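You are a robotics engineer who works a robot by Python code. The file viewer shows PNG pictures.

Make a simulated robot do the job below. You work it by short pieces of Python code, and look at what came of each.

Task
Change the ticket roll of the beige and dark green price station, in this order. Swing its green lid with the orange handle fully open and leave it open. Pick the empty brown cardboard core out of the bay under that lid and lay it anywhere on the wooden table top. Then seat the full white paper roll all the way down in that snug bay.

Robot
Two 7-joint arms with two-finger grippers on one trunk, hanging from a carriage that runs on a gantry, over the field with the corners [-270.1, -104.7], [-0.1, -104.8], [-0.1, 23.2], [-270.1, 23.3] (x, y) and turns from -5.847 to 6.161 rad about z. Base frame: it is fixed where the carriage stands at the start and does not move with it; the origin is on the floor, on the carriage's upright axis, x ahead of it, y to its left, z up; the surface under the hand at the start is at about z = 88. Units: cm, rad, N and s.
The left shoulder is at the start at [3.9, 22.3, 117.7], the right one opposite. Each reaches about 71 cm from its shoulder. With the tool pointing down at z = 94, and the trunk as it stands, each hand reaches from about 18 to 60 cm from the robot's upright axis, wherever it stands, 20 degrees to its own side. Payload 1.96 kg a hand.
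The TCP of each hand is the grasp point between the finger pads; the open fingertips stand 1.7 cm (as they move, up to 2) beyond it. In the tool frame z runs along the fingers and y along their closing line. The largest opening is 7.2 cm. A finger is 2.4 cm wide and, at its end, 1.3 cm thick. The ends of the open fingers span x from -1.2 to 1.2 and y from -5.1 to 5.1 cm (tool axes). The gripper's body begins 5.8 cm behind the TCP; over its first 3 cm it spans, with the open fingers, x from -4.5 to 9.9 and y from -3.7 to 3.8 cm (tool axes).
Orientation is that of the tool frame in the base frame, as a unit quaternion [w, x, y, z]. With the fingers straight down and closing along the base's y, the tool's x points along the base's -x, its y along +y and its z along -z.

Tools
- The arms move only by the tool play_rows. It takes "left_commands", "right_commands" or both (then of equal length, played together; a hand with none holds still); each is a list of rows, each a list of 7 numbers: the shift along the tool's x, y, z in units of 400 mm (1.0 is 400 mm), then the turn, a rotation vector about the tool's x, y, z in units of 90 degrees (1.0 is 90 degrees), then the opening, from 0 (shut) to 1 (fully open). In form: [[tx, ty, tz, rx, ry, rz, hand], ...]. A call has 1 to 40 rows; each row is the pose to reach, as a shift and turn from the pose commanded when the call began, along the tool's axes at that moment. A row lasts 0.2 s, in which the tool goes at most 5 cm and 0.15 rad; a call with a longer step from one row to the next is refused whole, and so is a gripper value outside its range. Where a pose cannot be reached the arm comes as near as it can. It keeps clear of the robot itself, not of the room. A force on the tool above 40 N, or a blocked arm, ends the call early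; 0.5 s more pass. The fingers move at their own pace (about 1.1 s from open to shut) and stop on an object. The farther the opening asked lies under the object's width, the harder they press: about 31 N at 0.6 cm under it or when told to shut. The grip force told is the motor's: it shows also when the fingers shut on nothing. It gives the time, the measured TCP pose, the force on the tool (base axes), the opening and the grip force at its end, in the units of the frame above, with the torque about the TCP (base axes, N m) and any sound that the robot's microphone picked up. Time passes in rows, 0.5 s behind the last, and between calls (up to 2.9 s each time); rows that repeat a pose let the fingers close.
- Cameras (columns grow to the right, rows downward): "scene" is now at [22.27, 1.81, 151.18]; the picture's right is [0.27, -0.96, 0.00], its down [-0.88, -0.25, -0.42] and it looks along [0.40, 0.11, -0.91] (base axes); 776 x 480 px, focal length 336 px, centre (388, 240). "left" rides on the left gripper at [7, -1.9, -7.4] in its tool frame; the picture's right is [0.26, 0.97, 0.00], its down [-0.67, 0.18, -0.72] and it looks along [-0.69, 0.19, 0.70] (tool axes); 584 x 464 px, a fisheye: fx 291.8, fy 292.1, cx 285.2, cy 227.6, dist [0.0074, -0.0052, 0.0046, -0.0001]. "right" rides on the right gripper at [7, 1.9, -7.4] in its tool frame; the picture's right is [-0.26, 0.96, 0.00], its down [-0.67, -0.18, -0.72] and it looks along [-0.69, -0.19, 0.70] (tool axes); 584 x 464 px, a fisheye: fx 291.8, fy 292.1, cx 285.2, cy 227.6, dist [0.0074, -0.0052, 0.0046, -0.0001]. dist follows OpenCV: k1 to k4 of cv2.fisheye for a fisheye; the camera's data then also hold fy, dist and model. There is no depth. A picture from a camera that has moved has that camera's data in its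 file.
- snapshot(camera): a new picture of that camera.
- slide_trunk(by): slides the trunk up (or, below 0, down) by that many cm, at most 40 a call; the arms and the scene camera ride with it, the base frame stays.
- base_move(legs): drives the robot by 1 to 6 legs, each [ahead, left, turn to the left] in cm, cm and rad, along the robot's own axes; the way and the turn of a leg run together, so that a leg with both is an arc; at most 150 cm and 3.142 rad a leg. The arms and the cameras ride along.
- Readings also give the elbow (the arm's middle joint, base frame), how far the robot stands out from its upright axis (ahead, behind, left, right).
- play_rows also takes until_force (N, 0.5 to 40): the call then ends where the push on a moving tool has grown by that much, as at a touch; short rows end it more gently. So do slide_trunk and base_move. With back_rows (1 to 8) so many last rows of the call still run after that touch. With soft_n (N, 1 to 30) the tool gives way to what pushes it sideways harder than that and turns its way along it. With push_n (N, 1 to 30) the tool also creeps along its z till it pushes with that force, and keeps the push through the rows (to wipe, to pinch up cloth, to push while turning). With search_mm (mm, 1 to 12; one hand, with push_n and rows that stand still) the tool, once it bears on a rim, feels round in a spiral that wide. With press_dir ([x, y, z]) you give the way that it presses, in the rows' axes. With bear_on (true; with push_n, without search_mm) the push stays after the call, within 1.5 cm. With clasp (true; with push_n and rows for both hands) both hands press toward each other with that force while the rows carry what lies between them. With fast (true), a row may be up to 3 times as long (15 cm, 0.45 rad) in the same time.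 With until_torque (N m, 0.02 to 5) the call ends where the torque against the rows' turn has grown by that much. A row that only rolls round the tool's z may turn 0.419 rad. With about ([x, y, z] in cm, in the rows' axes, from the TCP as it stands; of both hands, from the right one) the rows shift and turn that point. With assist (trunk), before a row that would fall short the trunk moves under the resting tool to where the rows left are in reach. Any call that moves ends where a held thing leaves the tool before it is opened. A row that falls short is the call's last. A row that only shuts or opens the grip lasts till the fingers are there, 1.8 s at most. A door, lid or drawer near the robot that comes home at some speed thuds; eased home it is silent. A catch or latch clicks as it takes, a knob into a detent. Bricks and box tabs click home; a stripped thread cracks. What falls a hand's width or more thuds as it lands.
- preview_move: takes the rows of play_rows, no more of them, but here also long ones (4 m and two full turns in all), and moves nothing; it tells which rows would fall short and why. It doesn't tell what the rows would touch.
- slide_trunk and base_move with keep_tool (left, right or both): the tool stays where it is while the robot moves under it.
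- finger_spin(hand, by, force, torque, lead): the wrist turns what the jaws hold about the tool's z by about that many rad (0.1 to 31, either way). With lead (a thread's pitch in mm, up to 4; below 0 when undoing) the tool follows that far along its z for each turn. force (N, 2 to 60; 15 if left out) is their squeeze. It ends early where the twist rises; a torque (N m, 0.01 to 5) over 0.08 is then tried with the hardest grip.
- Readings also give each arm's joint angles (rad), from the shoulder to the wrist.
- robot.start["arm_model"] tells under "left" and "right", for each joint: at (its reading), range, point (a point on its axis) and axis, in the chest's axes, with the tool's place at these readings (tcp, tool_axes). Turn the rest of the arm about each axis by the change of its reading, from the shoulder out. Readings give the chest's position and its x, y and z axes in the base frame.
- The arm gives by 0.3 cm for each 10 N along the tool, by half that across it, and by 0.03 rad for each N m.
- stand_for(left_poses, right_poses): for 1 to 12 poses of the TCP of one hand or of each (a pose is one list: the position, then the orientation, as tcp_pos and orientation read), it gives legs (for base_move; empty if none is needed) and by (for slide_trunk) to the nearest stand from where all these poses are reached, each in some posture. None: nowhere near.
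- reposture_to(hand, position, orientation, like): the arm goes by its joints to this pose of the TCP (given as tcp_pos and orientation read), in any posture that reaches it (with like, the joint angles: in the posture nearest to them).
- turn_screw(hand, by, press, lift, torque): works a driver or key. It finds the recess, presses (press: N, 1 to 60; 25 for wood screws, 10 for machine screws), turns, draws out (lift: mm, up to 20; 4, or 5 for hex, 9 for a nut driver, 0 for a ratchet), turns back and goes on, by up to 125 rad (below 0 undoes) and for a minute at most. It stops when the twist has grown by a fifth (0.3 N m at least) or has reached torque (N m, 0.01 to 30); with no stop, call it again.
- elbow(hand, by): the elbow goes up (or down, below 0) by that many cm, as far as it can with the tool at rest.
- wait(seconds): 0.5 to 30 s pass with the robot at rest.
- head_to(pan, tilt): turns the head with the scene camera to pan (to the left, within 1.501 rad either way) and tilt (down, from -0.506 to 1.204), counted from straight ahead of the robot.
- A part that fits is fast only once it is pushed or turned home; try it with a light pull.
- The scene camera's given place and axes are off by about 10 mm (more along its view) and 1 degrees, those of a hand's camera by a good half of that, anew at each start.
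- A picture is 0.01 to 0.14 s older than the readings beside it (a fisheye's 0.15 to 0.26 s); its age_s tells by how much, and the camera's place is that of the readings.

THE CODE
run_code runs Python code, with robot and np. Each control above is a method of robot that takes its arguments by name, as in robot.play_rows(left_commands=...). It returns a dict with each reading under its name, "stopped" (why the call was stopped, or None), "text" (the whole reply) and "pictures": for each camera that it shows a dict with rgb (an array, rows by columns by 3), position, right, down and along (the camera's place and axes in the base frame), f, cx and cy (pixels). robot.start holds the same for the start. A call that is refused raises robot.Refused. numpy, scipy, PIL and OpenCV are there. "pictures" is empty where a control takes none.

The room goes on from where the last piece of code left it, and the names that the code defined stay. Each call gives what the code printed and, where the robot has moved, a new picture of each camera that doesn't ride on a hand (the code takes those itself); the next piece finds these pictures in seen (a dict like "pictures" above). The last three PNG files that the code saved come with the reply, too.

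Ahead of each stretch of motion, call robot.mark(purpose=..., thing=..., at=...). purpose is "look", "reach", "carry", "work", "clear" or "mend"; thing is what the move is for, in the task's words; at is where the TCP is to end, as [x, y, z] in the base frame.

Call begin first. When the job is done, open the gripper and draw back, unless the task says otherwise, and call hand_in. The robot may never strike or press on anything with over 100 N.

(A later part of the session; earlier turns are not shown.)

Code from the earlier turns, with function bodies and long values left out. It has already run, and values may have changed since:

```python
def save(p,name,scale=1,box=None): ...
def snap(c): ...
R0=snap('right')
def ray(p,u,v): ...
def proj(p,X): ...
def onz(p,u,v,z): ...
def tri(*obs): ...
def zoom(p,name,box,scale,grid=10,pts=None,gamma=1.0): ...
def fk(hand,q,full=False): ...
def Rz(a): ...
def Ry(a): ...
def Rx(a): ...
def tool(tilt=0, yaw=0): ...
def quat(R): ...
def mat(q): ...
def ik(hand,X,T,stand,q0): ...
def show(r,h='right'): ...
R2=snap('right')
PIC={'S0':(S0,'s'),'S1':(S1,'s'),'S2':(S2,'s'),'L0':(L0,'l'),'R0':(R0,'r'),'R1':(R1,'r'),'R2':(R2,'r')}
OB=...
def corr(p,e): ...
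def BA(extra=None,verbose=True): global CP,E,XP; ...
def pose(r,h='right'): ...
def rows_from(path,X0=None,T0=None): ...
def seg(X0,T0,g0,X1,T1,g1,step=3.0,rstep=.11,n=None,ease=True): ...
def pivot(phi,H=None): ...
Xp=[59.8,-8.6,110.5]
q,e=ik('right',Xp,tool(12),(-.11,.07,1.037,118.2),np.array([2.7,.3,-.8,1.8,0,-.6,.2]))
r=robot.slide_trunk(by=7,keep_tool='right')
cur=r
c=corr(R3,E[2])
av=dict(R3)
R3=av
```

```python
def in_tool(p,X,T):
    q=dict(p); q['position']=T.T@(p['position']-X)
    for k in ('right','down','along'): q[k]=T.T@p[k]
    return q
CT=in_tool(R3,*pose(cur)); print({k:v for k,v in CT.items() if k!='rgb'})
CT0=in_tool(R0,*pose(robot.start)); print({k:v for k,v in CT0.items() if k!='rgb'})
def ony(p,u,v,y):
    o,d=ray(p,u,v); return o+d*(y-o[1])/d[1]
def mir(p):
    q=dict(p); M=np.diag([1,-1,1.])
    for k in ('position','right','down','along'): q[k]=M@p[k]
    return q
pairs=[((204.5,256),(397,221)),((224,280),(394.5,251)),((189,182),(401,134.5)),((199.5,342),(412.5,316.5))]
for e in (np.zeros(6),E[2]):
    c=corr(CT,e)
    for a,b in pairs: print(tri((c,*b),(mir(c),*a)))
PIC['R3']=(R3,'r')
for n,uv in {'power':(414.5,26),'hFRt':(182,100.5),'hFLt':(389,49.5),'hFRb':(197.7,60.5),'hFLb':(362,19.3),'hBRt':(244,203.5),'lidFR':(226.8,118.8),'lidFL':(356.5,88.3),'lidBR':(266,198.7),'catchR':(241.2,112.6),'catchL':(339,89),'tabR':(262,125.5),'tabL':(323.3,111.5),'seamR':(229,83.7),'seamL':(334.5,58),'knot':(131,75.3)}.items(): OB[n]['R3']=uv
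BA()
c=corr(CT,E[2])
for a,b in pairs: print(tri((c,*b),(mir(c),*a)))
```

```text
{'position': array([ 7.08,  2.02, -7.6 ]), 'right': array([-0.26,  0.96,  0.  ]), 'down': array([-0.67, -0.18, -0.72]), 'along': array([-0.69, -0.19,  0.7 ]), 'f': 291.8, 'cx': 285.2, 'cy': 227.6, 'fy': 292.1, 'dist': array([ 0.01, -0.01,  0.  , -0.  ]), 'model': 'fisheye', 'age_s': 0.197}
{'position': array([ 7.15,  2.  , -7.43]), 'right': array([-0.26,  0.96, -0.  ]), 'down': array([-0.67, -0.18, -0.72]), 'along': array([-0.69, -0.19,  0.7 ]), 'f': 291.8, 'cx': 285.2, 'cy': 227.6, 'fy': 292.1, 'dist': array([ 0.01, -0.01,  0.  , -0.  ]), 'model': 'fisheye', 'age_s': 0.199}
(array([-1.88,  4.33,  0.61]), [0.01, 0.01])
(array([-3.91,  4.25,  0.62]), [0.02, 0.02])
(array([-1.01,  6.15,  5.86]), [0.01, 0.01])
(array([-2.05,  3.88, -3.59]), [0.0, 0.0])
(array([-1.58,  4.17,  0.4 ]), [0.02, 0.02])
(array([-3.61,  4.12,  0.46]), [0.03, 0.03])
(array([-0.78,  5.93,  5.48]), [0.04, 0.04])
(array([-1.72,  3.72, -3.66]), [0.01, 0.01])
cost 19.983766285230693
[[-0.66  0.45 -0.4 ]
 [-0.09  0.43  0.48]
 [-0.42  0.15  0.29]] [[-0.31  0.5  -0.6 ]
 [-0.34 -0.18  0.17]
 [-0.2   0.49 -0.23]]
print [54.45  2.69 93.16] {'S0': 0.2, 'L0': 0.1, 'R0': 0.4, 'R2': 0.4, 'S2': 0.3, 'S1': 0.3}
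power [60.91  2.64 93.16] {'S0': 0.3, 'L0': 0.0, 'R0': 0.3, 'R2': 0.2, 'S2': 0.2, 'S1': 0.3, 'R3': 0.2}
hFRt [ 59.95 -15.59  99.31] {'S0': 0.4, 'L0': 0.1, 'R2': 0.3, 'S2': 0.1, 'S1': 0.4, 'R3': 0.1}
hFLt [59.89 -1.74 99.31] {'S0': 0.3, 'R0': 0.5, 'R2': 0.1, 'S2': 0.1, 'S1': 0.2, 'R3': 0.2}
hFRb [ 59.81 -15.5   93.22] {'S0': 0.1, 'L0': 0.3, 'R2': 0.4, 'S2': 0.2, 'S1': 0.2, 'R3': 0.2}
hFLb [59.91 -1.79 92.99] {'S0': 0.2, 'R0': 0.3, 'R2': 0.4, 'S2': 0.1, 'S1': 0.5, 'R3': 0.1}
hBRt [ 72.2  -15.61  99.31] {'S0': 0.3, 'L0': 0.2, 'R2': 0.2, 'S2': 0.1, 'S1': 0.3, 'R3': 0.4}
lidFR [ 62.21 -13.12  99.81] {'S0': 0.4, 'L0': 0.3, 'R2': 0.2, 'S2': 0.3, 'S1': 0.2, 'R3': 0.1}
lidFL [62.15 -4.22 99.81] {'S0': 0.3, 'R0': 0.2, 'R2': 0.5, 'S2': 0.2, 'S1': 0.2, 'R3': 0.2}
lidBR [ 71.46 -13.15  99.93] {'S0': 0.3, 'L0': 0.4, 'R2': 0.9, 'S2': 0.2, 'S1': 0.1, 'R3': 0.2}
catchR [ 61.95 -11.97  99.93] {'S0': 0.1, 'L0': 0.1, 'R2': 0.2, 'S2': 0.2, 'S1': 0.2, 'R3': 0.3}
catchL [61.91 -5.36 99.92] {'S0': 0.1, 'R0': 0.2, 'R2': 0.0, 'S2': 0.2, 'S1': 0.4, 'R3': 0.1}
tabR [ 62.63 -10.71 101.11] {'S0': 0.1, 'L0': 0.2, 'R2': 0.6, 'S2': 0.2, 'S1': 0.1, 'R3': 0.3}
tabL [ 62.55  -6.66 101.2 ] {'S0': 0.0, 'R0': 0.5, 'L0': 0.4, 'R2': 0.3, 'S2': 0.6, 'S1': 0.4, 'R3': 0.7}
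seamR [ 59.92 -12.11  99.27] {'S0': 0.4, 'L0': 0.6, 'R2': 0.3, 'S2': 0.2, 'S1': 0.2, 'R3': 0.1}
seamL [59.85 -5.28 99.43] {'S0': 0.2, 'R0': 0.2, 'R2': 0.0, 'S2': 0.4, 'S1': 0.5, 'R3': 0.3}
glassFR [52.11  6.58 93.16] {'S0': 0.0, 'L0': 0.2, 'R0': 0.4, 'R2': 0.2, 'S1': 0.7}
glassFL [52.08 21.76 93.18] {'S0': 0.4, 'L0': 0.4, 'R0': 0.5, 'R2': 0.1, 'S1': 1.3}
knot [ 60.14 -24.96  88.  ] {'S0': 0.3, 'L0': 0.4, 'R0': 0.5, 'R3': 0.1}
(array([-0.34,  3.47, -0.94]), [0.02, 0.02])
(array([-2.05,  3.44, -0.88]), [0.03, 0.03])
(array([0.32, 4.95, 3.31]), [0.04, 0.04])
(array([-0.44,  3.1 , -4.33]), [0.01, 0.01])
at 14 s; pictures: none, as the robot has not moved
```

```python
print(cur['text'])
sn=robot.snapshot(camera='right'); print(sn['text']); print(repr(sn['pictures']['right']['position'].tolist()), sn.keys())
pairs=[((204.5,256),(397,221)),((224,280),(394.5,251)),((189,182),(401,134.5)),((161.5,192),(436,134.5)),((199.5,342),(412.5,316.5))]
CT['position']=np.array([7.05,1.95,-7.45])
def fing(E,XX,C):
    c=corr(CT,E[2]); Q=[];res=[]
    for a,b in pairs:
        X,_=tri((c,*b),(mir(c),*a)); Q.append(X); res+=list((proj(c,X)-b)/1.5)
    res+=[(Q[0][0]+Q[1][0])/.25,(Q[2][2]-1.6)/.2,(Q[2][1]-3.9)/.15,(Q[3][1]-5.0)/.15,(Q[2][0]-.9)/.3]
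    return np.array(res)
BA(fing)
c=corr(CT,E[2]);print(c['position'])
for a,b in pairs: print(tri((c,*b),(mir(c),*a)))
```

```text
t: 14.2
left_tcp_pos: [13.41, 42.33, 129.82]
left_orientation: [0.001, -0.496, 0.869, -0.001]
left_contact_force: [0.3, 0.2, 0.6]
left_wrist_torque: [0.03, 0.03, 0.0]
left_gripper_width: 7.22
left_grasp_force: 0.1
left_joint angles: [2.704, -0.134, 0.342, 1.218, 0.276, -1.464, 0.093]
left_elbow: [-6.79, 23.73, 147.32]
right_tcp_pos: [59.8, -8.65, 110.41]
right_orientation: [0.106, -0.001, 0.994, 0.0]
right_contact_force: [-0.3, 0.2, 0.2]
right_wrist_torque: [0.0, -0.01, -0.01]
right_gripper_width: 7.2
right_grasp_force: 0.0
right_joint angles: [2.625, 0.33, -1.169, 1.909, -0.415, -0.468, 0.147]
right_elbow: [36.76, -2.65, 145.61]
trunk travel left (down, up): [-57.5, 26.5]
robot x, y, heading: [0.04, 0.03, 1.034]
stands out: [47.9, 9.4, 28.0, 59.9]
chest position: [-0.17, 0.04, 125.18]
chest axes: [[0.5087, 0.8609, 0.0], [-0.8609, 0.5087, 0.0], [0.0, 0.0, 1.0]]
head pan, tilt: [-1.302, 1.051]
taken
[51.27, -6.65, 116.35] dict_keys(['stopped', 'text', 'taken', 'pictures'])
cost 24.082784990908337
[[-0.52  0.35 -0.37]
 [-0.2   0.48  0.68]
 [-0.56  0.23  0.58]] [[-0.33  0.5  -0.52]
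 [-0.33 -0.29  0.22]
 [-0.14  0.38 -0.18]]
print [54.71  2.53 92.92] {'S0': 0.3, 'L0': 0.1, 'R0': 0.4, 'R2': 0.4, 'S2': 0.3, 'S1': 0.3}
power [61.19  2.48 92.92] {'S0': 0.3, 'L0': 0.1, 'R0': 0.3, 'R2': 0.1, 'S2': 0.2, 'S1': 0.4, 'R3': 0.1}
hFRt [ 60.18 -15.8   99.13] {'S0': 0.3, 'L0': 0.1, 'R2': 0.2, 'S2': 0.1, 'S1': 0.4, 'R3': 0.0}
hFLt [60.15 -1.92 99.12] {'S0': 0.2, 'R0': 0.6, 'R2': 0.1, 'S2': 0.1, 'S1': 0.2, 'R3': 0.2}
hFRb [ 60.02 -15.72  93.02] {'S0': 0.1, 'L0': 0.3, 'R2': 0.3, 'S2': 0.2, 'S1': 0.2, 'R3': 0.1}
hFLb [60.17 -1.97 92.76] {'S0': 0.2, 'R0': 0.3, 'R2': 0.4, 'S2': 0.1, 'S1': 0.5, 'R3': 0.2}
hBRt [ 72.45 -15.84  99.13] {'S0': 0.3, 'L0': 0.1, 'R2': 0.1, 'S2': 0.1, 'S1': 0.2, 'R3': 0.3}
lidFR [ 62.46 -13.34  99.62] {'S0': 0.4, 'L0': 0.3, 'R2': 0.2, 'S2': 0.3, 'S1': 0.2, 'R3': 0.0}
lidFL [62.41 -4.41 99.62] {'S0': 0.3, 'R0': 0.2, 'R2': 0.5, 'S2': 0.2, 'S1': 0.2, 'R3': 0.2}
lidBR [ 71.71 -13.37  99.76] {'S0': 0.3, 'L0': 0.3, 'R2': 0.9, 'S2': 0.2, 'S1': 0.0, 'R3': 0.3}
catchR [ 62.18 -12.18  99.75] {'S0': 0.2, 'L0': 0.1, 'R2': 0.2, 'S2': 0.3, 'S1': 0.2, 'R3': 0.3}
catchL [62.17 -5.55 99.71] {'S0': 0.1, 'R0': 0.2, 'R2': 0.1, 'S2': 0.3, 'S1': 0.4, 'R3': 0.1}
tabR [ 62.87 -10.91 100.94] {'S0': 0.1, 'L0': 0.1, 'R2': 0.6, 'S2': 0.2, 'S1': 0.2, 'R3': 0.3}
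tabL [ 62.82  -6.86 101.  ] {'S0': 0.0, 'R0': 0.5, 'L0': 0.4, 'R2': 0.3, 'S2': 0.6, 'S1': 0.4, 'R3': 0.7}
seamR [ 60.15 -12.32  99.09] {'S0': 0.4, 'L0': 0.6, 'R2': 0.4, 'S2': 0.2, 'S1': 0.2, 'R3': 0.1}
seamL [60.11 -5.47 99.22] {'S0': 0.2, 'R0': 0.2, 'R2': 0.0, 'S2': 0.4, 'S1': 0.5, 'R3': 0.3}
glassFR [52.39  6.45 92.87] {'S0': 0.0, 'L0': 0.2, 'R0': 0.2, 'R2': 0.2, 'S1': 0.7}
glassFL [52.39 21.7  92.88] {'S0': 0.4, 'L0': 0.4, 'R0': 0.6, 'R2': 0.1, 'S1': 1.3}
knot [ 60.32 -25.19  87.82] {'S0': 0.3, 'L0': 0.4, 'R0': 0.4, 'R3': 0.1}
[ 6.64  1.26 -7.21]
(array([ 0.77,  2.83, -1.86]), [0.01, 0.01])
(array([-0.61,  2.79, -1.82]), [0.02, 0.02])
(array([1.31, 4.02, 1.59]), [0.02, 0.02])
(array([1.25, 5.31, 1.43]), [0.02, 0.02])
(array([ 0.68,  2.52, -4.61]), [0.0, 0.0])
at 14 s; pictures: none, as the robot has not moved
```

```python
CMD=[np.array(Xp,float),tool(12)]; G=1.0
def go(path,**kw):
    global cur,G
    r=robot.play_rows(right_commands=rows_from(path),**kw); cur=r; show(r)
    if r['stopped'] is None: CMD[0]=np.array(path[-1][0],float);CMD[1]=path[-1][1]
    else: CMD[0],CMD[1]=pose(r)
    G=path[-1][2]
    extra=[l for l in r['text'].split('\n') if not any(l.startswith(k) for k in ('t:','left_','right_','trunk tr','robot x','stands','chest','head'))]
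    if extra: print('   ',extra)
    return r
def snapav(c,n=4):
    ps=[snap(c) for _ in range(n)]; p=dict(ps[-1]); p['rgb']=np.mean([q['rgb'] for q in ps],0).astype(np.uint8); return p
CMD=[np.array(cur['right_tcp_pos']),tool(12)]
robot.mark(purpose='reach',thing='orange handle of the green lid',at=[62.6,-8.85,102.0])
r=go(seg(*CMD,1,[61.95,-8.85,105.0],tool(12),5.0/7.2,n=4))
R4=snapav('right'); c=corr(R4,E[2])
zoom(c,'r.png',(130,20,450,290),4,grid=20,pts=list(XP.values()),gamma=.6)
for n in XP: print(n,proj(c,XP[n]))
```

```text
stopped: None | t 15.4 | pos [61.94, -9.04, 105.12] q [0.103, 0.0, 0.995, -0.002] F [-0.4, 0.4, -0.3] M [-0.01, 0.03, 0.02] w 5.03 g 0.0
   joints [2.505, 0.492, -1.082, 1.794, -0.391, -0.382, 0.154] elbow [40.76, -3.29, 141.89] base [0.04, 0.03, 1.034] chest [-0.17, 0.04, 125.18]
    ["right joints allow a turn about the tool's z of: [3.142, -3.491]"]
print [448.04 -70.02]
power [448.3   23.93]
hFRt [148.27 121.21]
hFLt [429.53  52.92]
hFRb [174.91  65.17]
hFLb [384.72  12.69]
hBRt [236.43 239.09]
lidFR [208.   144.69]
lidFL [383.91 104.31]
lidBR [262.92 236.02]
catchR [226.47 136.44]
catchL [361.01 105.19]
tabR [254.88 156.18]
tabL [340.59 137.59]
seamR [208.74  97.67]
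seamL [355.92  61.86]
glassFR [500.99 -97.82]
glassFL [637.26 -49.53]
knot [103.74  83.63]
at 15 s; pictures: scene, r.png
```

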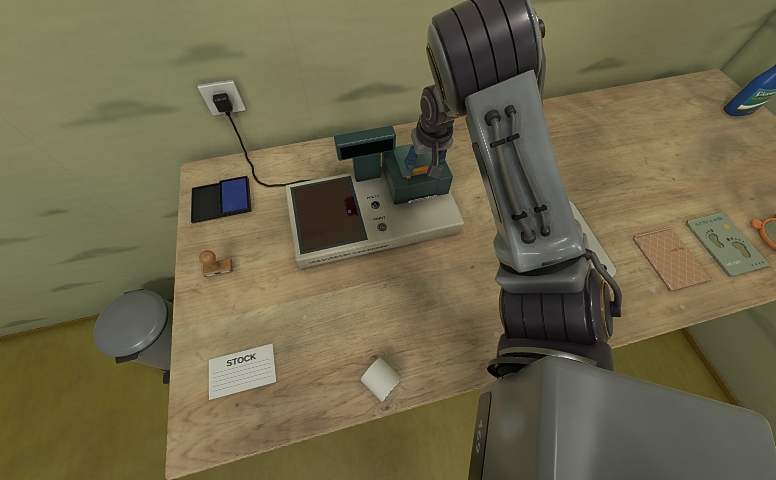

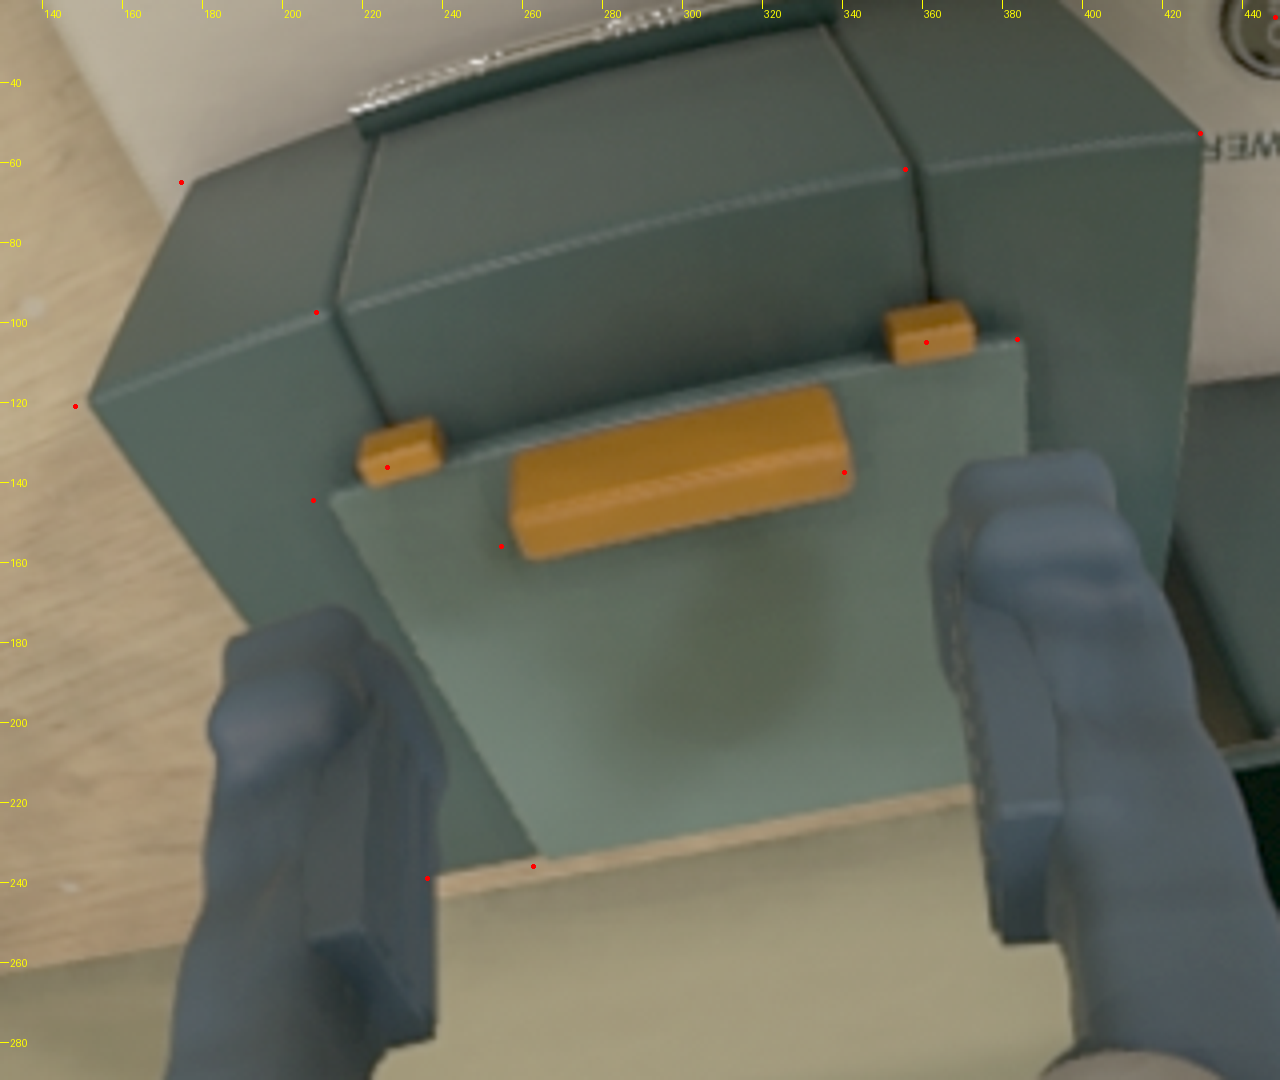

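```python
PIC['R4']=(R4,'r')
for n,uv in {'hFRt':(151.5,119.5),'hFLt':(430.3,52.5),'hFRb':(177.7,64.5),'lidFR':(212,143),'lidFL':(385.3,104),'lidBR':(265,234),'catchR':(230.5,134.7),'catchL':(363,104.7),'tabR':(258,154.5),'tabL':(342.3,136.5),'seamR':(213.5,96.5),'seamL':(358.7,61.7)}.items(): OB[n]['R4']=uv
pairs+= [((220.5,251),(377.5,220.5)),((238,277.5),(376.5,252.5)),((215,172.5),(369.5,135.5)),((186.5,180),(406,134.5))]
def fing(E,XX,C):
    c=corr(CT,E[2]); Q=[];res=[]
    for a,b in pairs:
        X,_=tri((c,*b),(mir(c),*a)); Q.append(X); res+=list((proj(c,X)-b)/1.5)
    res+=[(Q[0][0]+Q[1][0])/.25,(Q[5][0]+Q[6][0])/.25,(Q[2][2]-1.6)/.2,(Q[2][1]-3.9)/.15,(Q[3][1]-5.0)/.15,(Q[2][0]-.9)/.3]
    return np.array(res)
BA(fing)
c=corr(CT,E[2]);print(c['position'])
for a,b in pairs: print(tri((c,*b),(mir(c),*a)))
print({k:v for k,v in in_tool(R4,*pose(cur)).items() if k=='position'})
# tab corners in tool frame
for n in ('tabR','tabL','lidFR','lidFL'):
    d=XP[n]-CP['R4']['position']; loc=np.array([d@CP['R4'][k] for k in ('right','down','along')])
    print(n,c['position']+loc[0]*c['right']+loc[1]*c['down']+loc[2]*c['along'])
```

```text
cost 30.297778771584937
[[-0.57  0.32 -0.39]
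 [-0.13  0.51  0.77]
 [-0.54  0.29  0.64]] [[-0.32  0.45 -0.56]
 [-0.33 -0.24  0.2 ]
 [-0.14  0.43 -0.19]]
print [54.83  2.63 92.79] {'S0': 0.3, 'L0': 0.1, 'R0': 0.4, 'R2': 0.4, 'S2': 0.3, 'S1': 0.3}
power [61.32  2.59 92.79] {'S0': 0.3, 'L0': 0.1, 'R0': 0.3, 'R2': 0.1, 'S2': 0.2, 'S1': 0.3, 'R3': 0.1}
hFRt [ 60.32 -15.76  99.  ] {'S0': 0.4, 'L0': 0.2, 'R2': 0.2, 'S2': 0.1, 'S1': 0.3, 'R3': 0.2, 'R4': 0.3}
hFLt [60.28 -1.83 98.99] {'S0': 0.3, 'R0': 0.5, 'R2': 0.1, 'S2': 0.2, 'S1': 0.1, 'R3': 0.5, 'R4': 0.3}
hFRb [ 60.17 -15.67  92.88] {'S0': 0.1, 'L0': 0.3, 'R2': 0.3, 'S2': 0.2, 'S1': 0.2, 'R3': 0.2, 'R4': 0.1}
hFLb [60.3  -1.87 92.62] {'S0': 0.2, 'R0': 0.4, 'R2': 0.4, 'S2': 0.1, 'S1': 0.5, 'R3': 0.2}
hBRt [ 72.65 -15.78  99.  ] {'S0': 0.3, 'L0': 0.2, 'R2': 0.2, 'S2': 0.1, 'S1': 0.3, 'R3': 0.4}
lidFR [ 62.63 -13.28  99.46] {'S0': 0.4, 'L0': 0.3, 'R2': 0.2, 'S2': 0.3, 'S1': 0.3, 'R3': 0.2, 'R4': 0.3}
lidFL [62.59 -4.32 99.46] {'S0': 0.3, 'R0': 0.1, 'R2': 0.6, 'S2': 0.2, 'S1': 0.2, 'R3': 0.3, 'R4': 0.2}
lidBR [ 71.96 -13.33  99.57] {'S0': 0.3, 'L0': 0.4, 'R2': 0.9, 'S2': 0.2, 'S1': 0.0, 'R3': 0.3, 'R4': 0.1}
catchR [ 62.37 -12.12  99.58] {'S0': 0.2, 'L0': 0.2, 'R2': 0.2, 'S2': 0.3, 'S1': 0.2, 'R3': 0.4, 'R4': 0.3}
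catchL [62.33 -5.48 99.59] {'S0': 0.1, 'R0': 0.2, 'R2': 0.1, 'S2': 0.3, 'S1': 0.4, 'R3': 0.1, 'R4': 0.1}
tabR [ 63.05 -10.86 100.79] {'S0': 0.2, 'L0': 0.1, 'R2': 0.6, 'S2': 0.2, 'S1': 0.2, 'R3': 0.3, 'R4': 0.1}
tabL [ 63.    -6.8  100.84] {'S0': 0.1, 'R0': 0.7, 'L0': 0.4, 'R2': 0.4, 'S2': 0.6, 'S1': 0.4, 'R3': 0.4, 'R4': 0.3}
seamR [ 60.34 -12.26  98.91] {'S0': 0.5, 'L0': 0.7, 'R2': 0.3, 'S2': 0.2, 'S1': 0.3, 'R3': 0.3, 'R4': 0.5}
seamL [60.25 -5.38 99.12] {'S0': 0.3, 'R0': 0.3, 'R2': 0.1, 'S2': 0.4, 'S1': 0.5, 'R3': 0.1, 'R4': 0.2}
glassFR [52.5   6.57 92.73] {'S0': 0.0, 'L0': 0.2, 'R0': 0.2, 'R2': 0.2, 'S1': 0.7}
glassFL [52.49 21.86 92.74] {'S0': 0.4, 'L0': 0.4, 'R0': 0.6, 'R2': 0.1, 'S1': 1.3}
knot [ 60.48 -25.16  87.64] {'S0': 0.3, 'L0': 0.4, 'R0': 0.4, 'R3': 0.1}
[ 6.56  1.25 -7.21]
(array([ 0.69,  2.82, -1.87]), [0.01, 0.01])
(array([-0.69,  2.79, -1.82]), [0.02, 0.02])
(array([1.23, 4.02, 1.59]), [0.03, 0.03])
(array([1.17, 5.32, 1.44]), [0.02, 0.02])
(array([ 0.61,  2.52, -4.62]), [0.0, 0.0])
(array([ 0.7 ,  2.3 , -1.76]), [0.03, 0.03])
(array([-0.52,  2.21, -1.9 ]), [0.04, 0.04])
(array([1.28, 2.91, 1.74]), [0.05, 0.05])
(array([1.04, 4.33, 1.97]), [0.04, 0.04])
{'position': array([ 7.02,  1.99, -7.66])}
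tabR [-0.18 -1.87  4.73]
tabL [-0.16  2.18  4.67]
lidFR [ 0.5  -4.29  5.94]
lidFL [0.52 4.66 5.94]
at 15 s; pictures: none, as the robot has not moved
```

```python
T=tool(12); Xg=CMD[0]+T@np.array([-.15,.15,3.5]); print(Xg)
r=go(seg(*CMD,G,Xg,T,4.7/7.2,n=5),until_force=4)
if r['stopped'] is None:
    r=go([(Xg,T,3.45/7.2)]*2)
R5=snapav('right'); c=corr(R5,E[2])
zoom(c,'r.png',(130,40,470,310),4,grid=20,pts=list(XP.values()),gamma=.6)
```

```text
[ 62.82  -8.7  101.61]
stopped: stopped in row 5 (right hand): the force on the tool changed by as much as was asked; the commanded pose now lies on the row's line, as far along as the tool got | t 17.8 | pos [62.89, -8.68, 101.99] q [0.103, 0.001, 0.995, -0.001] F [2.0, -0.4, 0.7] M [0.01, -0.04, -0.01] w 4.74 g 0.0
   joints [2.417, 0.571, -1.004, 1.73, -0.367, -0.335, 0.169] elbow [42.31, -3.44, 139.79] base [0.04, 0.03, 1.034] chest [-0.14, 0.04, 125.17]
    ["right joints allow a turn about the tool's z of: [3.142, -3.665]", "stopped in row 5 (right hand): the force on the tool changed by as much as was asked; the commanded pose now lies on the row's line, as far along as the tool got"]
at 18 s; pictures: scene, r.png
```

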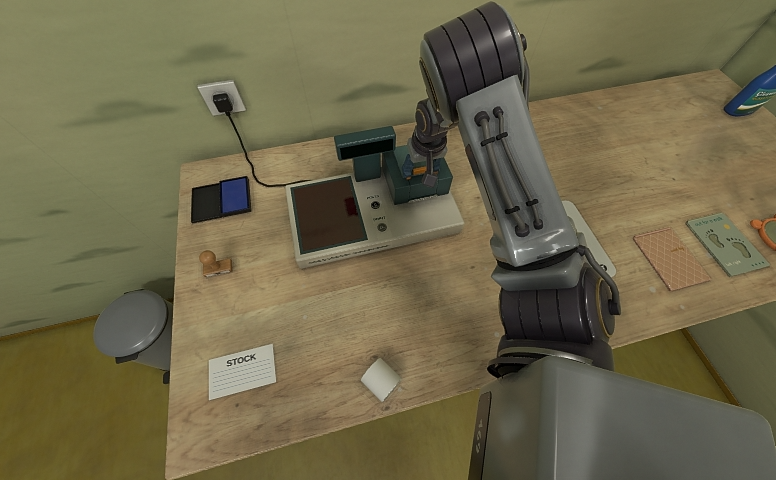

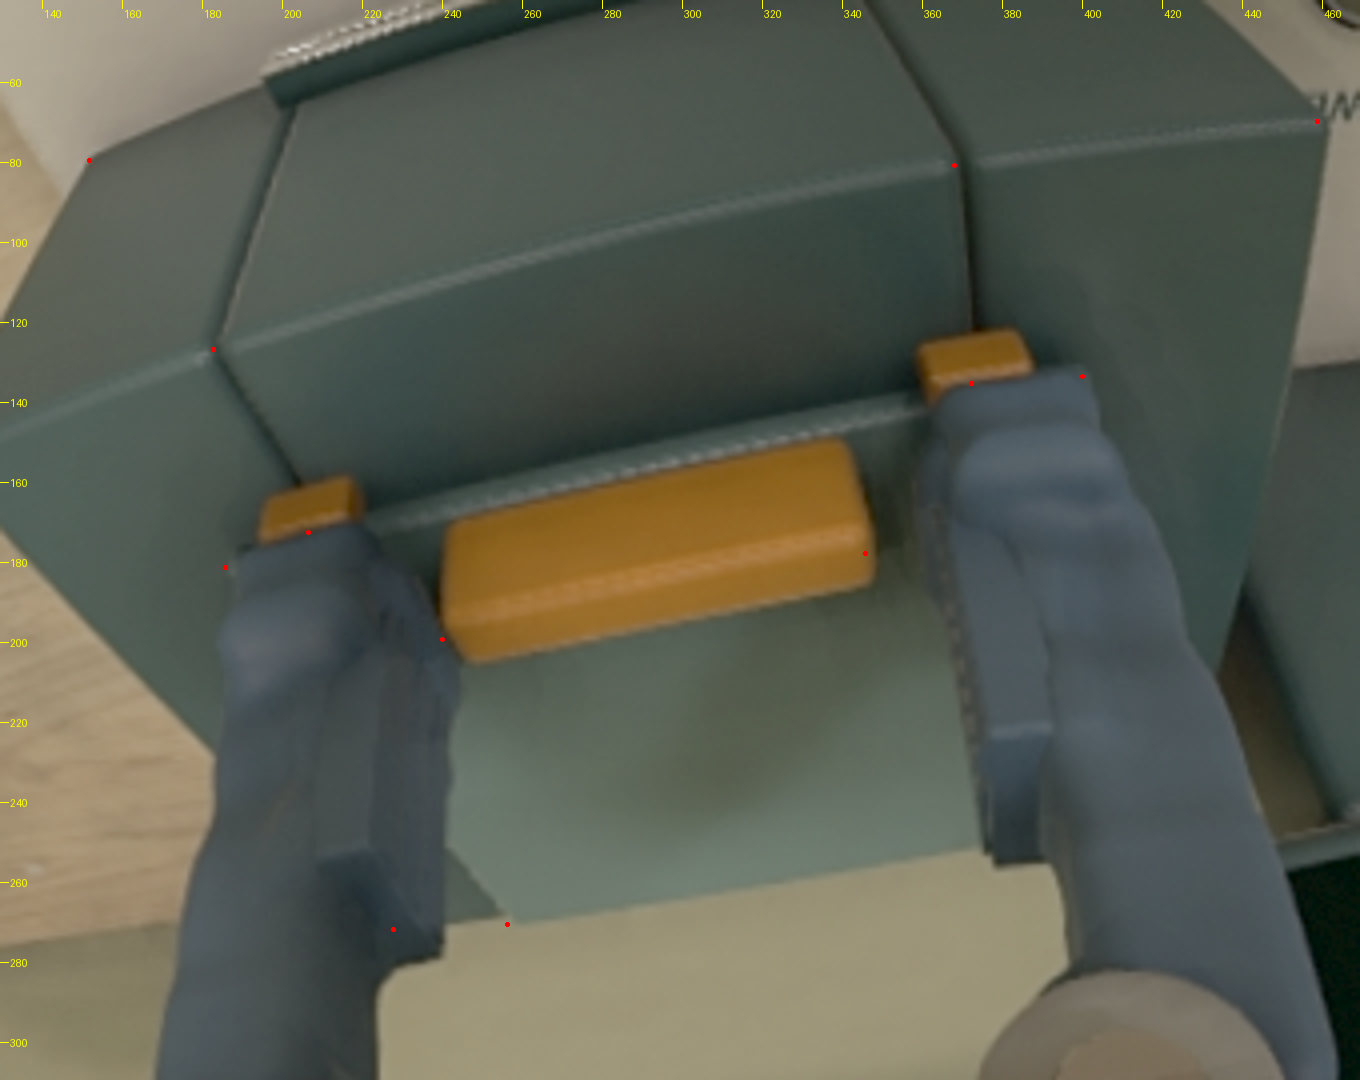

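```python
c=corr(CT,E[2])
for uv,y in (((241,197),-2.0),((347,176),2.0),((241,170),-2.0),((340,149),2.0)):
    pass
X,_=tri((c,347,176),(mir(c),241,197)); print('tab top end centre, tool frame',X)
X,_=tri((c,340,149),(mir(c),241,170)); print('tab base front, tool frame',X)
Xg=CMD[0]+np.array([-.12,0,.15])
r=go([(Xg,T,4.7/7.2),(Xg,T,3.45/7.2),(Xg,T,3.45/7.2)])
R5=snapav('right'); c=corr(R5,E[2])
zoom(c,'r.png',(130,40,470,310),4,grid=20,gamma=.6)
```

```text
tab top end centre, tool frame [0.91 1.78 0.24]
tab base front, tool frame [1.3  1.76 1.29]
stopped: None | t 19.1 | pos [62.55, -8.77, 102.18] q [0.106, -0.001, 0.994, -0.001] F [-1.0, -2.5, 0.8] M [-0.01, 0.0, -0.22] w 4.0 g 25.7
   joints [2.423, 0.56, -1.011, 1.749, -0.367, -0.319, 0.164] elbow [42.5, -3.19, 139.95] base [0.04, 0.03, 1.034] chest [-0.17, 0.01, 125.18]
    ["right joints allow a turn about the tool's z of: [3.142, -3.665]"]
at 19 s; pictures: scene, r.png
```

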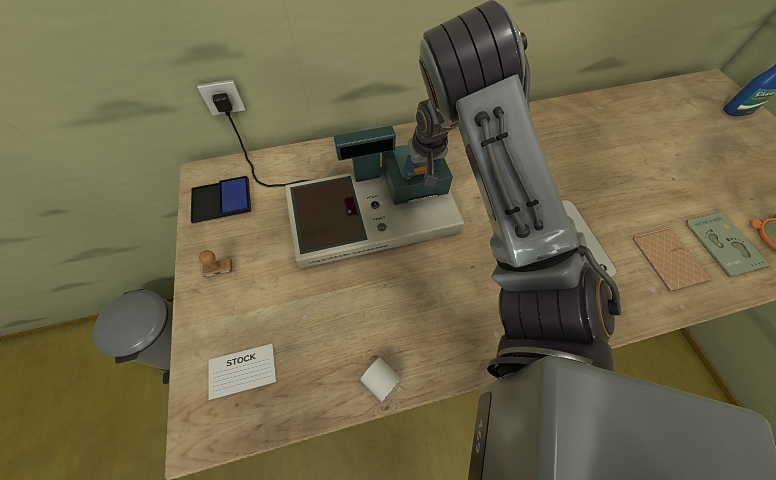

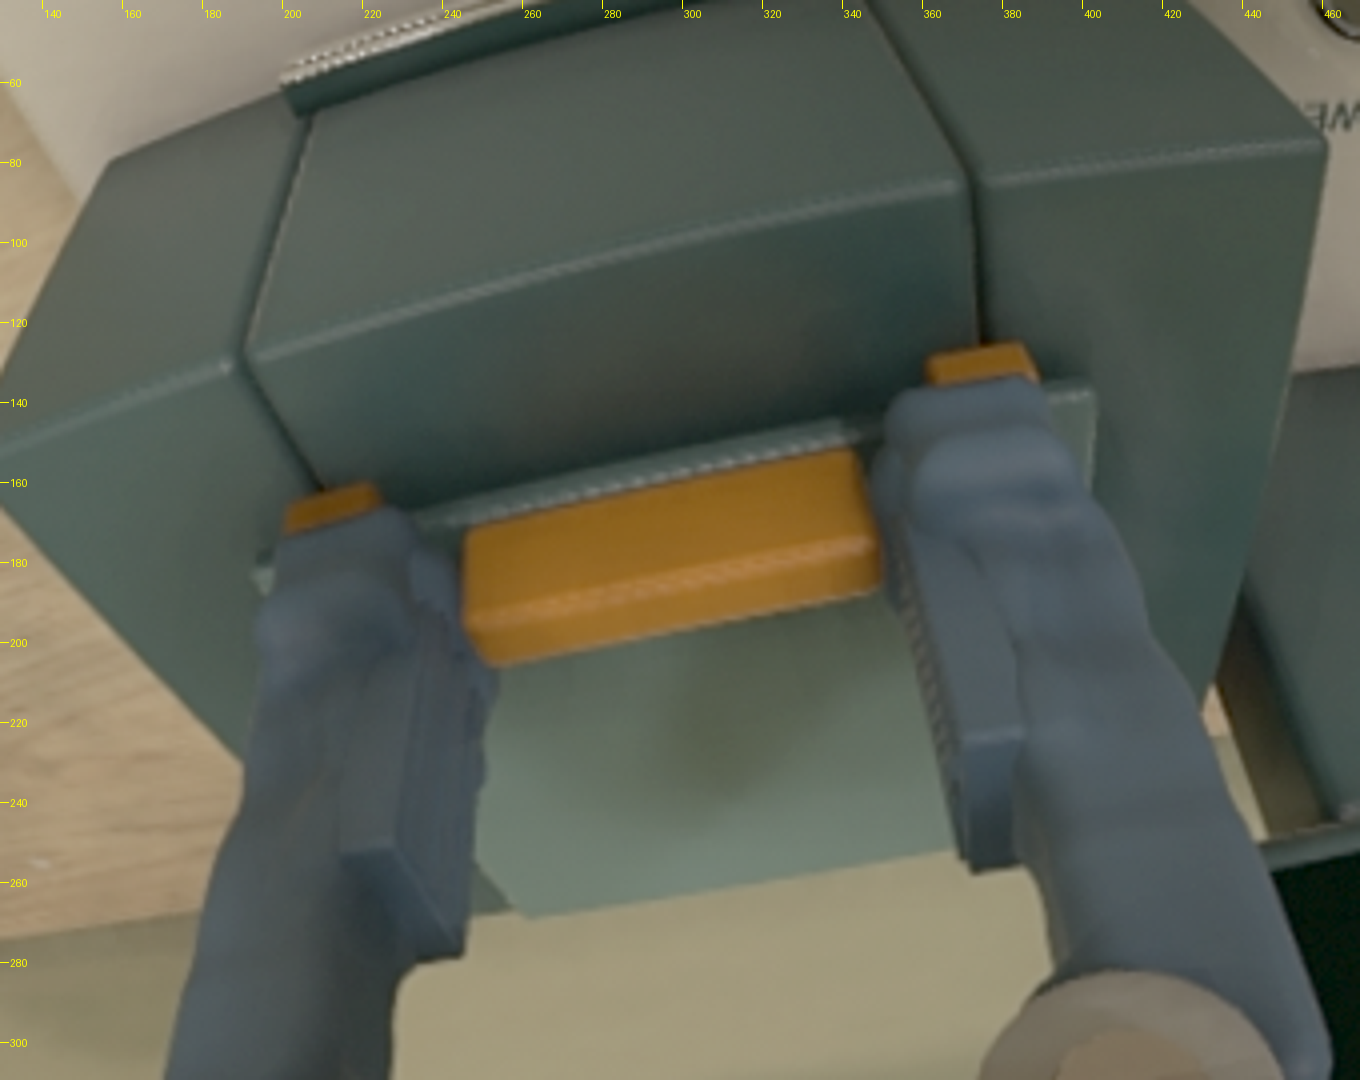

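```python
CMD=[np.array(cur['right_tcp_pos']),tool(12)]
HINGE=np.array([71.55,CMD[0][1],99.55]); PIV0=np.array([62.6,CMD[0][1],101.0])
PT=CMD[1].T@(PIV0-CMD[0]); print(PT)
def tilt_of(phi): return float(np.interp(phi,[0,12,24,45,70,90,105,120,135],[12,0,-7,-9,-6,-1,4,9,14]))
def arc(phi,g):
    T=tool(tilt_of(phi)); return (pivot(phi)-T@PT,T,g)
print(robot.preview_move(right_commands=rows_from([arc(p,G) for p in np.arange(5,125,5)]))['text'])
robot.mark(purpose='work',thing='green lid with the orange handle',at=list(map(float,arc(45,G)[0])))
r=go([arc(p,G) for p in (2,5,9,14,20,26,32,38,43,45)],until_force=16)
R6=snapav('right'); save(R6,'r.png',2); S6=snapav('scene'); zoom(S6,'s.png',(370,110,480,220),8,gamma=.7)
```

```text
[0.2  0.   1.16]
every row is in reach
stopped: stopped in row 10 (right hand): the force on the tool changed by as much as was asked; the commanded pose now lies on the row's line, as far along as the tool got | t 23.1 | pos [66.4, -8.89, 108.22] q [-0.082, -0.002, 0.997, 0.0] F [-1.5, -3.7, 0.7] M [0.2, 0.03, -0.12] w 4.0 g 25.4
   joints [2.433, 0.81, -0.885, 1.075, -0.4, -1.194, 0.269] elbow [44.52, -7.85, 136.35] base [0.05, 0.03, 1.034] chest [-0.16, -0.0, 125.16]
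    ["right joints allow a turn about the tool's z of: [4.189, -4.189]", "stopped in row 10 (right hand): the force on the tool changed by as much as was asked; the commanded pose now lies on the row's line, as far along as the tool got"]
at 23 s; pictures: scene, r.png, s.png
```

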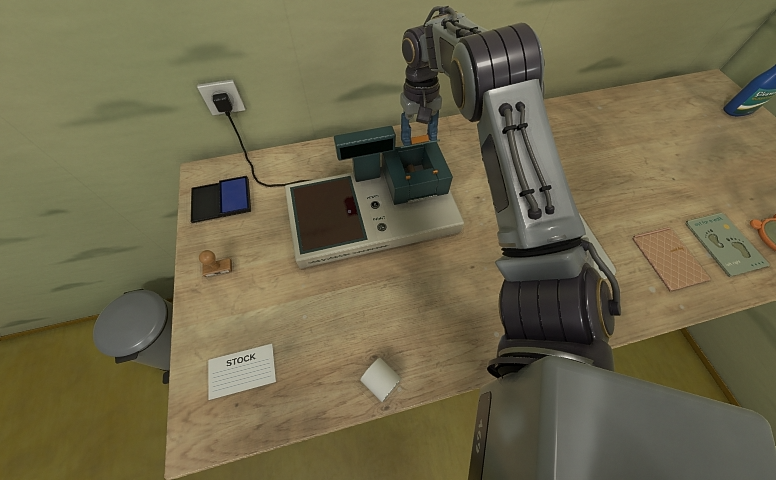

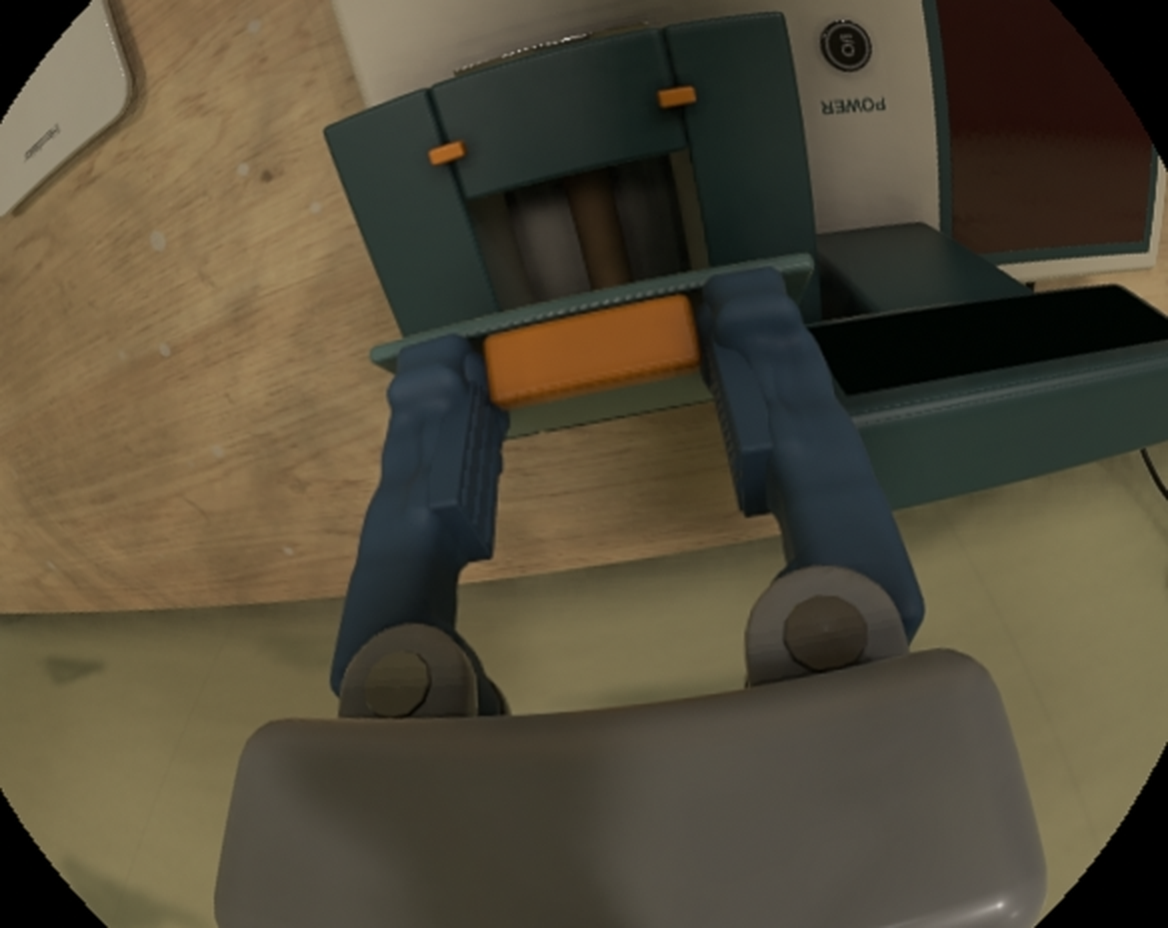

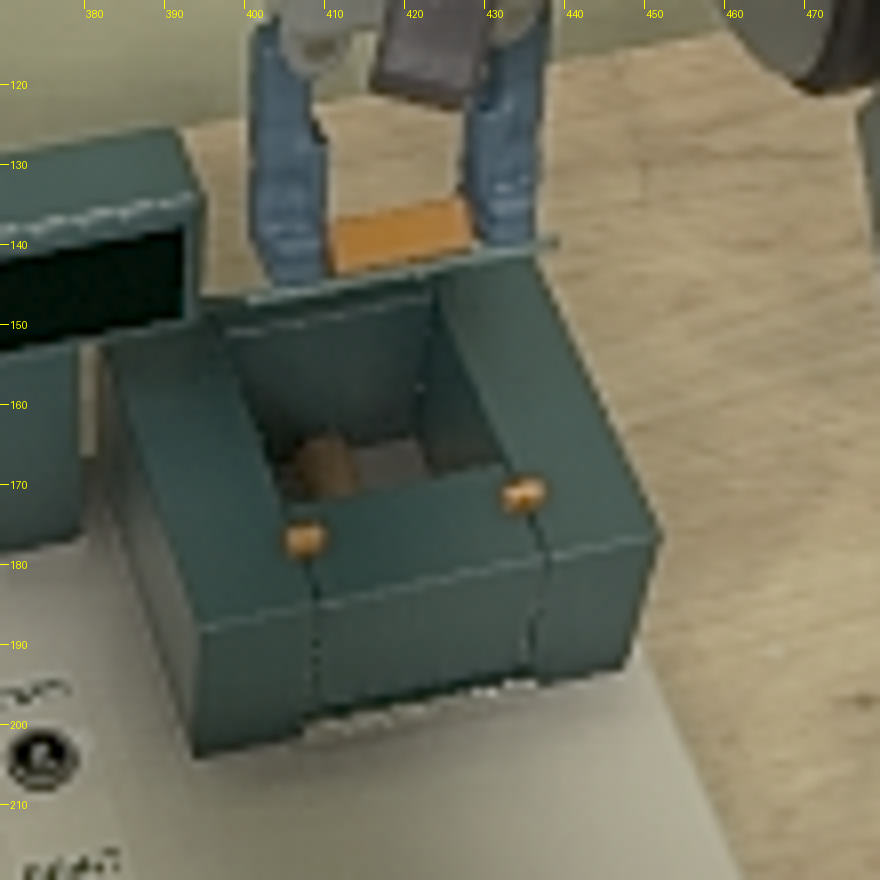

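```python
c6=corr(R6,E[2])
zoom(c6,'r.png',(150,0,430,240),5,grid=10,pts=list(XP.values()),gamma=.55)
print(arc(45,G)[0])
```

```text
[ 66.62  -8.77 108.02]
at 23 s; pictures: r.png
```

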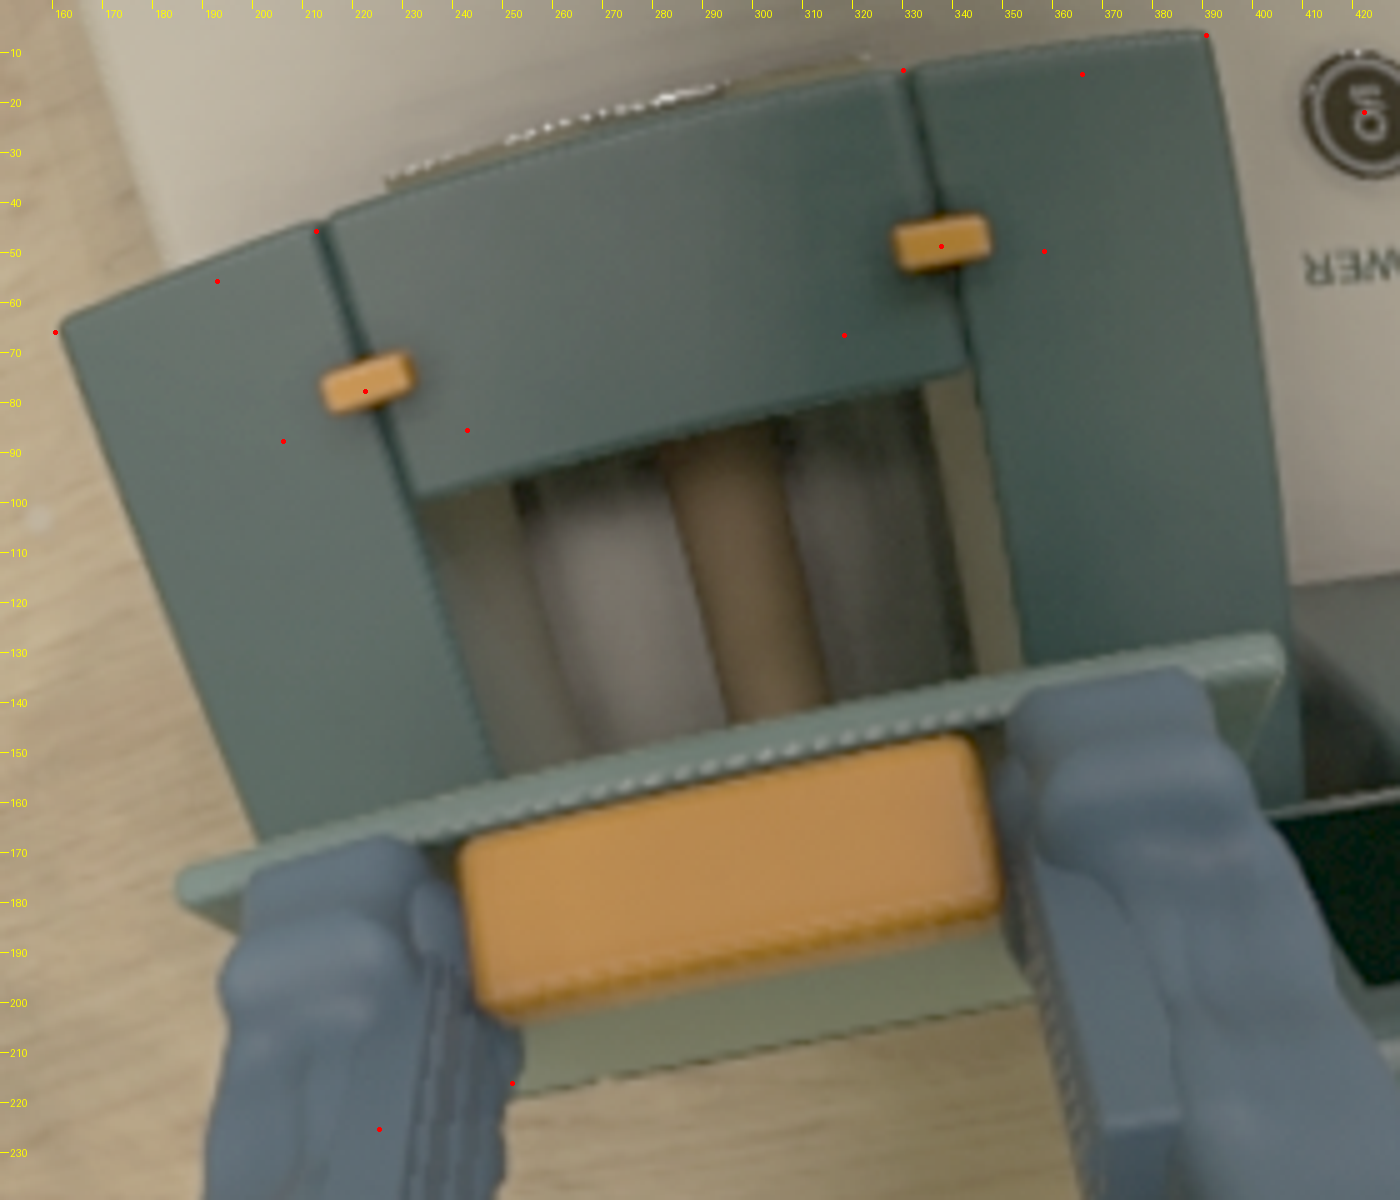

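```python
PIC['R6']=(R6,'r')
for n,uv in {'power':(423.3,22.3),'hFRt':(161.3,64),'hFLt':(391.7,5.8),'catchR':(223,76.2),'catchL':(338,48),'seamR':(214,44),'seamL':(331,13)}.items(): OB[n]['R6']=uv
OB['bayFR']={'R6':(232.3,99.3),'S6':(432.5,167.3)}; OB['bayFL']={'R6':(343.7,73),'S6':(404.3,173)}
PIC['S6']=(S6,'s')
for n,uv in {'power':(374.7,204.3),'hFRt':(452.3,176.3),'hFLt':(394.3,188),'hFLb':(393.7,204.3),'hFRb':(447.5,193),'catchR':(435,170.7),'catchL':(407.5,176.3),'seamR':(437.7,179),'seamL':(409,185)}.items(): OB[n]['S6']=uv
BA(fing)
c6=CP['R6']
def mir_y(p,y0):
    q=mir(p); q['position']=q['position']+[0,2*y0,0]; return q
y0=(XP['lidFR'][1]+XP['lidFL'][1])/2; print(y0)
print('lid front',tri((c6,406,132.5),(mir_y(c6,y0),185.5,179)), ony(c6,406,132.5,XP['lidFL'][1]),ony(c6,185.5,179,XP['lidFR'][1]))
print('tab front top',ony(c6,349,180,XP['tabL'][1]),ony(c6,245,198.5,XP['tabR'][1]))
for z in (99.3,99.5,99.7): print('back edge',onz(c6,300,211,z))
print('scene lid corners',ony(CP['S6'],439.3,139.7,XP['lidFR'][1]),ony(CP['S6'],400.3,147.3,XP['lidFL'][1]))
```

```text
cost 33.179918818874285
[[-0.57  0.31 -0.43]
 [-0.12  0.52  0.7 ]
 [-0.55  0.32  0.59]] [[-0.34  0.45 -0.57]
 [-0.35 -0.23  0.22]
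 [-0.12  0.45 -0.21]]
print [54.8   2.65 92.83] {'S0': 0.2, 'L0': 0.1, 'R0': 0.4, 'R2': 0.4, 'S2': 0.3, 'S1': 0.3}
power [61.31  2.62 92.83] {'S0': 0.3, 'L0': 0.1, 'R0': 0.3, 'R2': 0.0, 'S2': 0.2, 'S1': 0.3, 'R3': 0.3, 'R6': 0.4, 'S6': 0.1}
hFRt [ 60.25 -15.72  99.09] {'S0': 0.4, 'L0': 0.2, 'R2': 0.0, 'S2': 0.1, 'S1': 0.3, 'R3': 0.3, 'R4': 0.2, 'R6': 0.3, 'S6': 0.3}
hFLt [60.23 -1.82 99.07] {'S0': 0.2, 'R0': 0.6, 'R2': 0.1, 'S2': 0.2, 'S1': 0.2, 'R3': 0.4, 'R4': 0.4, 'R6': 0.1, 'S6': 0.0}
hFRb [ 60.14 -15.65  92.94] {'S0': 0.1, 'L0': 0.3, 'R2': 0.3, 'S2': 0.2, 'S1': 0.2, 'R3': 0.2, 'R4': 0.1, 'S6': 0.2}
hFLb [60.26 -1.85 92.69] {'S0': 0.2, 'R0': 0.4, 'R2': 0.4, 'S2': 0.1, 'S1': 0.5, 'R3': 0.2, 'S6': 0.1}
hBRt [ 72.57 -15.74  99.09] {'S0': 0.3, 'L0': 0.2, 'R2': 0.2, 'S2': 0.2, 'S1': 0.3, 'R3': 0.3}
lidFR [ 62.6  -13.26  99.52] {'S0': 0.4, 'L0': 0.3, 'R2': 0.2, 'S2': 0.3, 'S1': 0.3, 'R3': 0.2, 'R4': 0.3}
lidFL [62.56 -4.31 99.52] {'S0': 0.3, 'R0': 0.2, 'R2': 0.6, 'S2': 0.2, 'S1': 0.2, 'R3': 0.3, 'R4': 0.2}
lidBR [ 71.92 -13.3   99.62] {'S0': 0.3, 'L0': 0.3, 'R2': 0.9, 'S2': 0.2, 'S1': 0.0, 'R3': 0.3, 'R4': 0.2}
catchR [ 62.3  -12.09  99.67] {'S0': 0.2, 'L0': 0.1, 'R2': 0.1, 'S2': 0.2, 'S1': 0.2, 'R3': 0.4, 'R4': 0.4, 'R6': 0.1, 'S6': 0.3}
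catchL [62.3  -5.47 99.65] {'S0': 0.1, 'R0': 0.2, 'R2': 0.1, 'S2': 0.2, 'S1': 0.5, 'R3': 0.1, 'R4': 0.1, 'R6': 0.3, 'S6': 0.2}
tabR [ 63.   -10.84 100.85] {'S0': 0.2, 'L0': 0.1, 'R2': 0.7, 'S2': 0.2, 'S1': 0.2, 'R3': 0.3, 'R4': 0.1}
tabL [ 62.97  -6.79 100.9 ] {'S0': 0.1, 'R0': 0.7, 'L0': 0.4, 'R2': 0.4, 'S2': 0.7, 'S1': 0.4, 'R3': 0.4, 'R4': 0.3}
seamR [ 60.27 -12.21  99.02] {'S0': 0.5, 'L0': 0.7, 'R2': 0.3, 'S2': 0.2, 'S1': 0.4, 'R3': 0.5, 'R4': 0.3, 'R6': 0.4, 'S6': 0.2}
seamL [60.22 -5.36 99.15] {'S0': 0.3, 'R0': 0.3, 'R2': 0.0, 'S2': 0.3, 'S1': 0.6, 'R3': 0.1, 'R4': 0.2, 'R6': 0.0, 'S6': 0.4}
glassFR [52.46  6.58 92.8 ] {'S0': 0.0, 'L0': 0.2, 'R0': 0.3, 'R2': 0.2, 'S1': 0.7}
glassFL [52.45 21.87 92.81] {'S0': 0.4, 'L0': 0.4, 'R0': 0.6, 'R2': 0.1, 'S1': 1.4}
knot [ 60.45 -25.14  87.69] {'S0': 0.3, 'L0': 0.4, 'R0': 0.4, 'R3': 0.1}
bayFR [ 63.86 -12.14  99.14] {'R6': 0.0, 'S6': 0.0}
bayFL [63.87 -5.38 99.01] {'R6': 0.1, 'S6': 0.6}
-8.783774913788159
lid front (array([ 65.46,  -4.26, 106.16]), [0.01, 0.01]) [ 65.41  -4.31 106.3 ] [ 65.42 -13.26 106.24]
tab front top [ 66.89  -6.79 106.49] [ 66.54 -10.84 106.98]
back edge [72.52 -9.98 99.3 ]
back edge [72.39 -9.95 99.5 ]
back edge [72.26 -9.92 99.7 ]
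scene lid corners [ 65.32 -13.26 106.15] [ 65.15  -4.31 106.25]
at 23 s; pictures: none, as the robot has not moved
```

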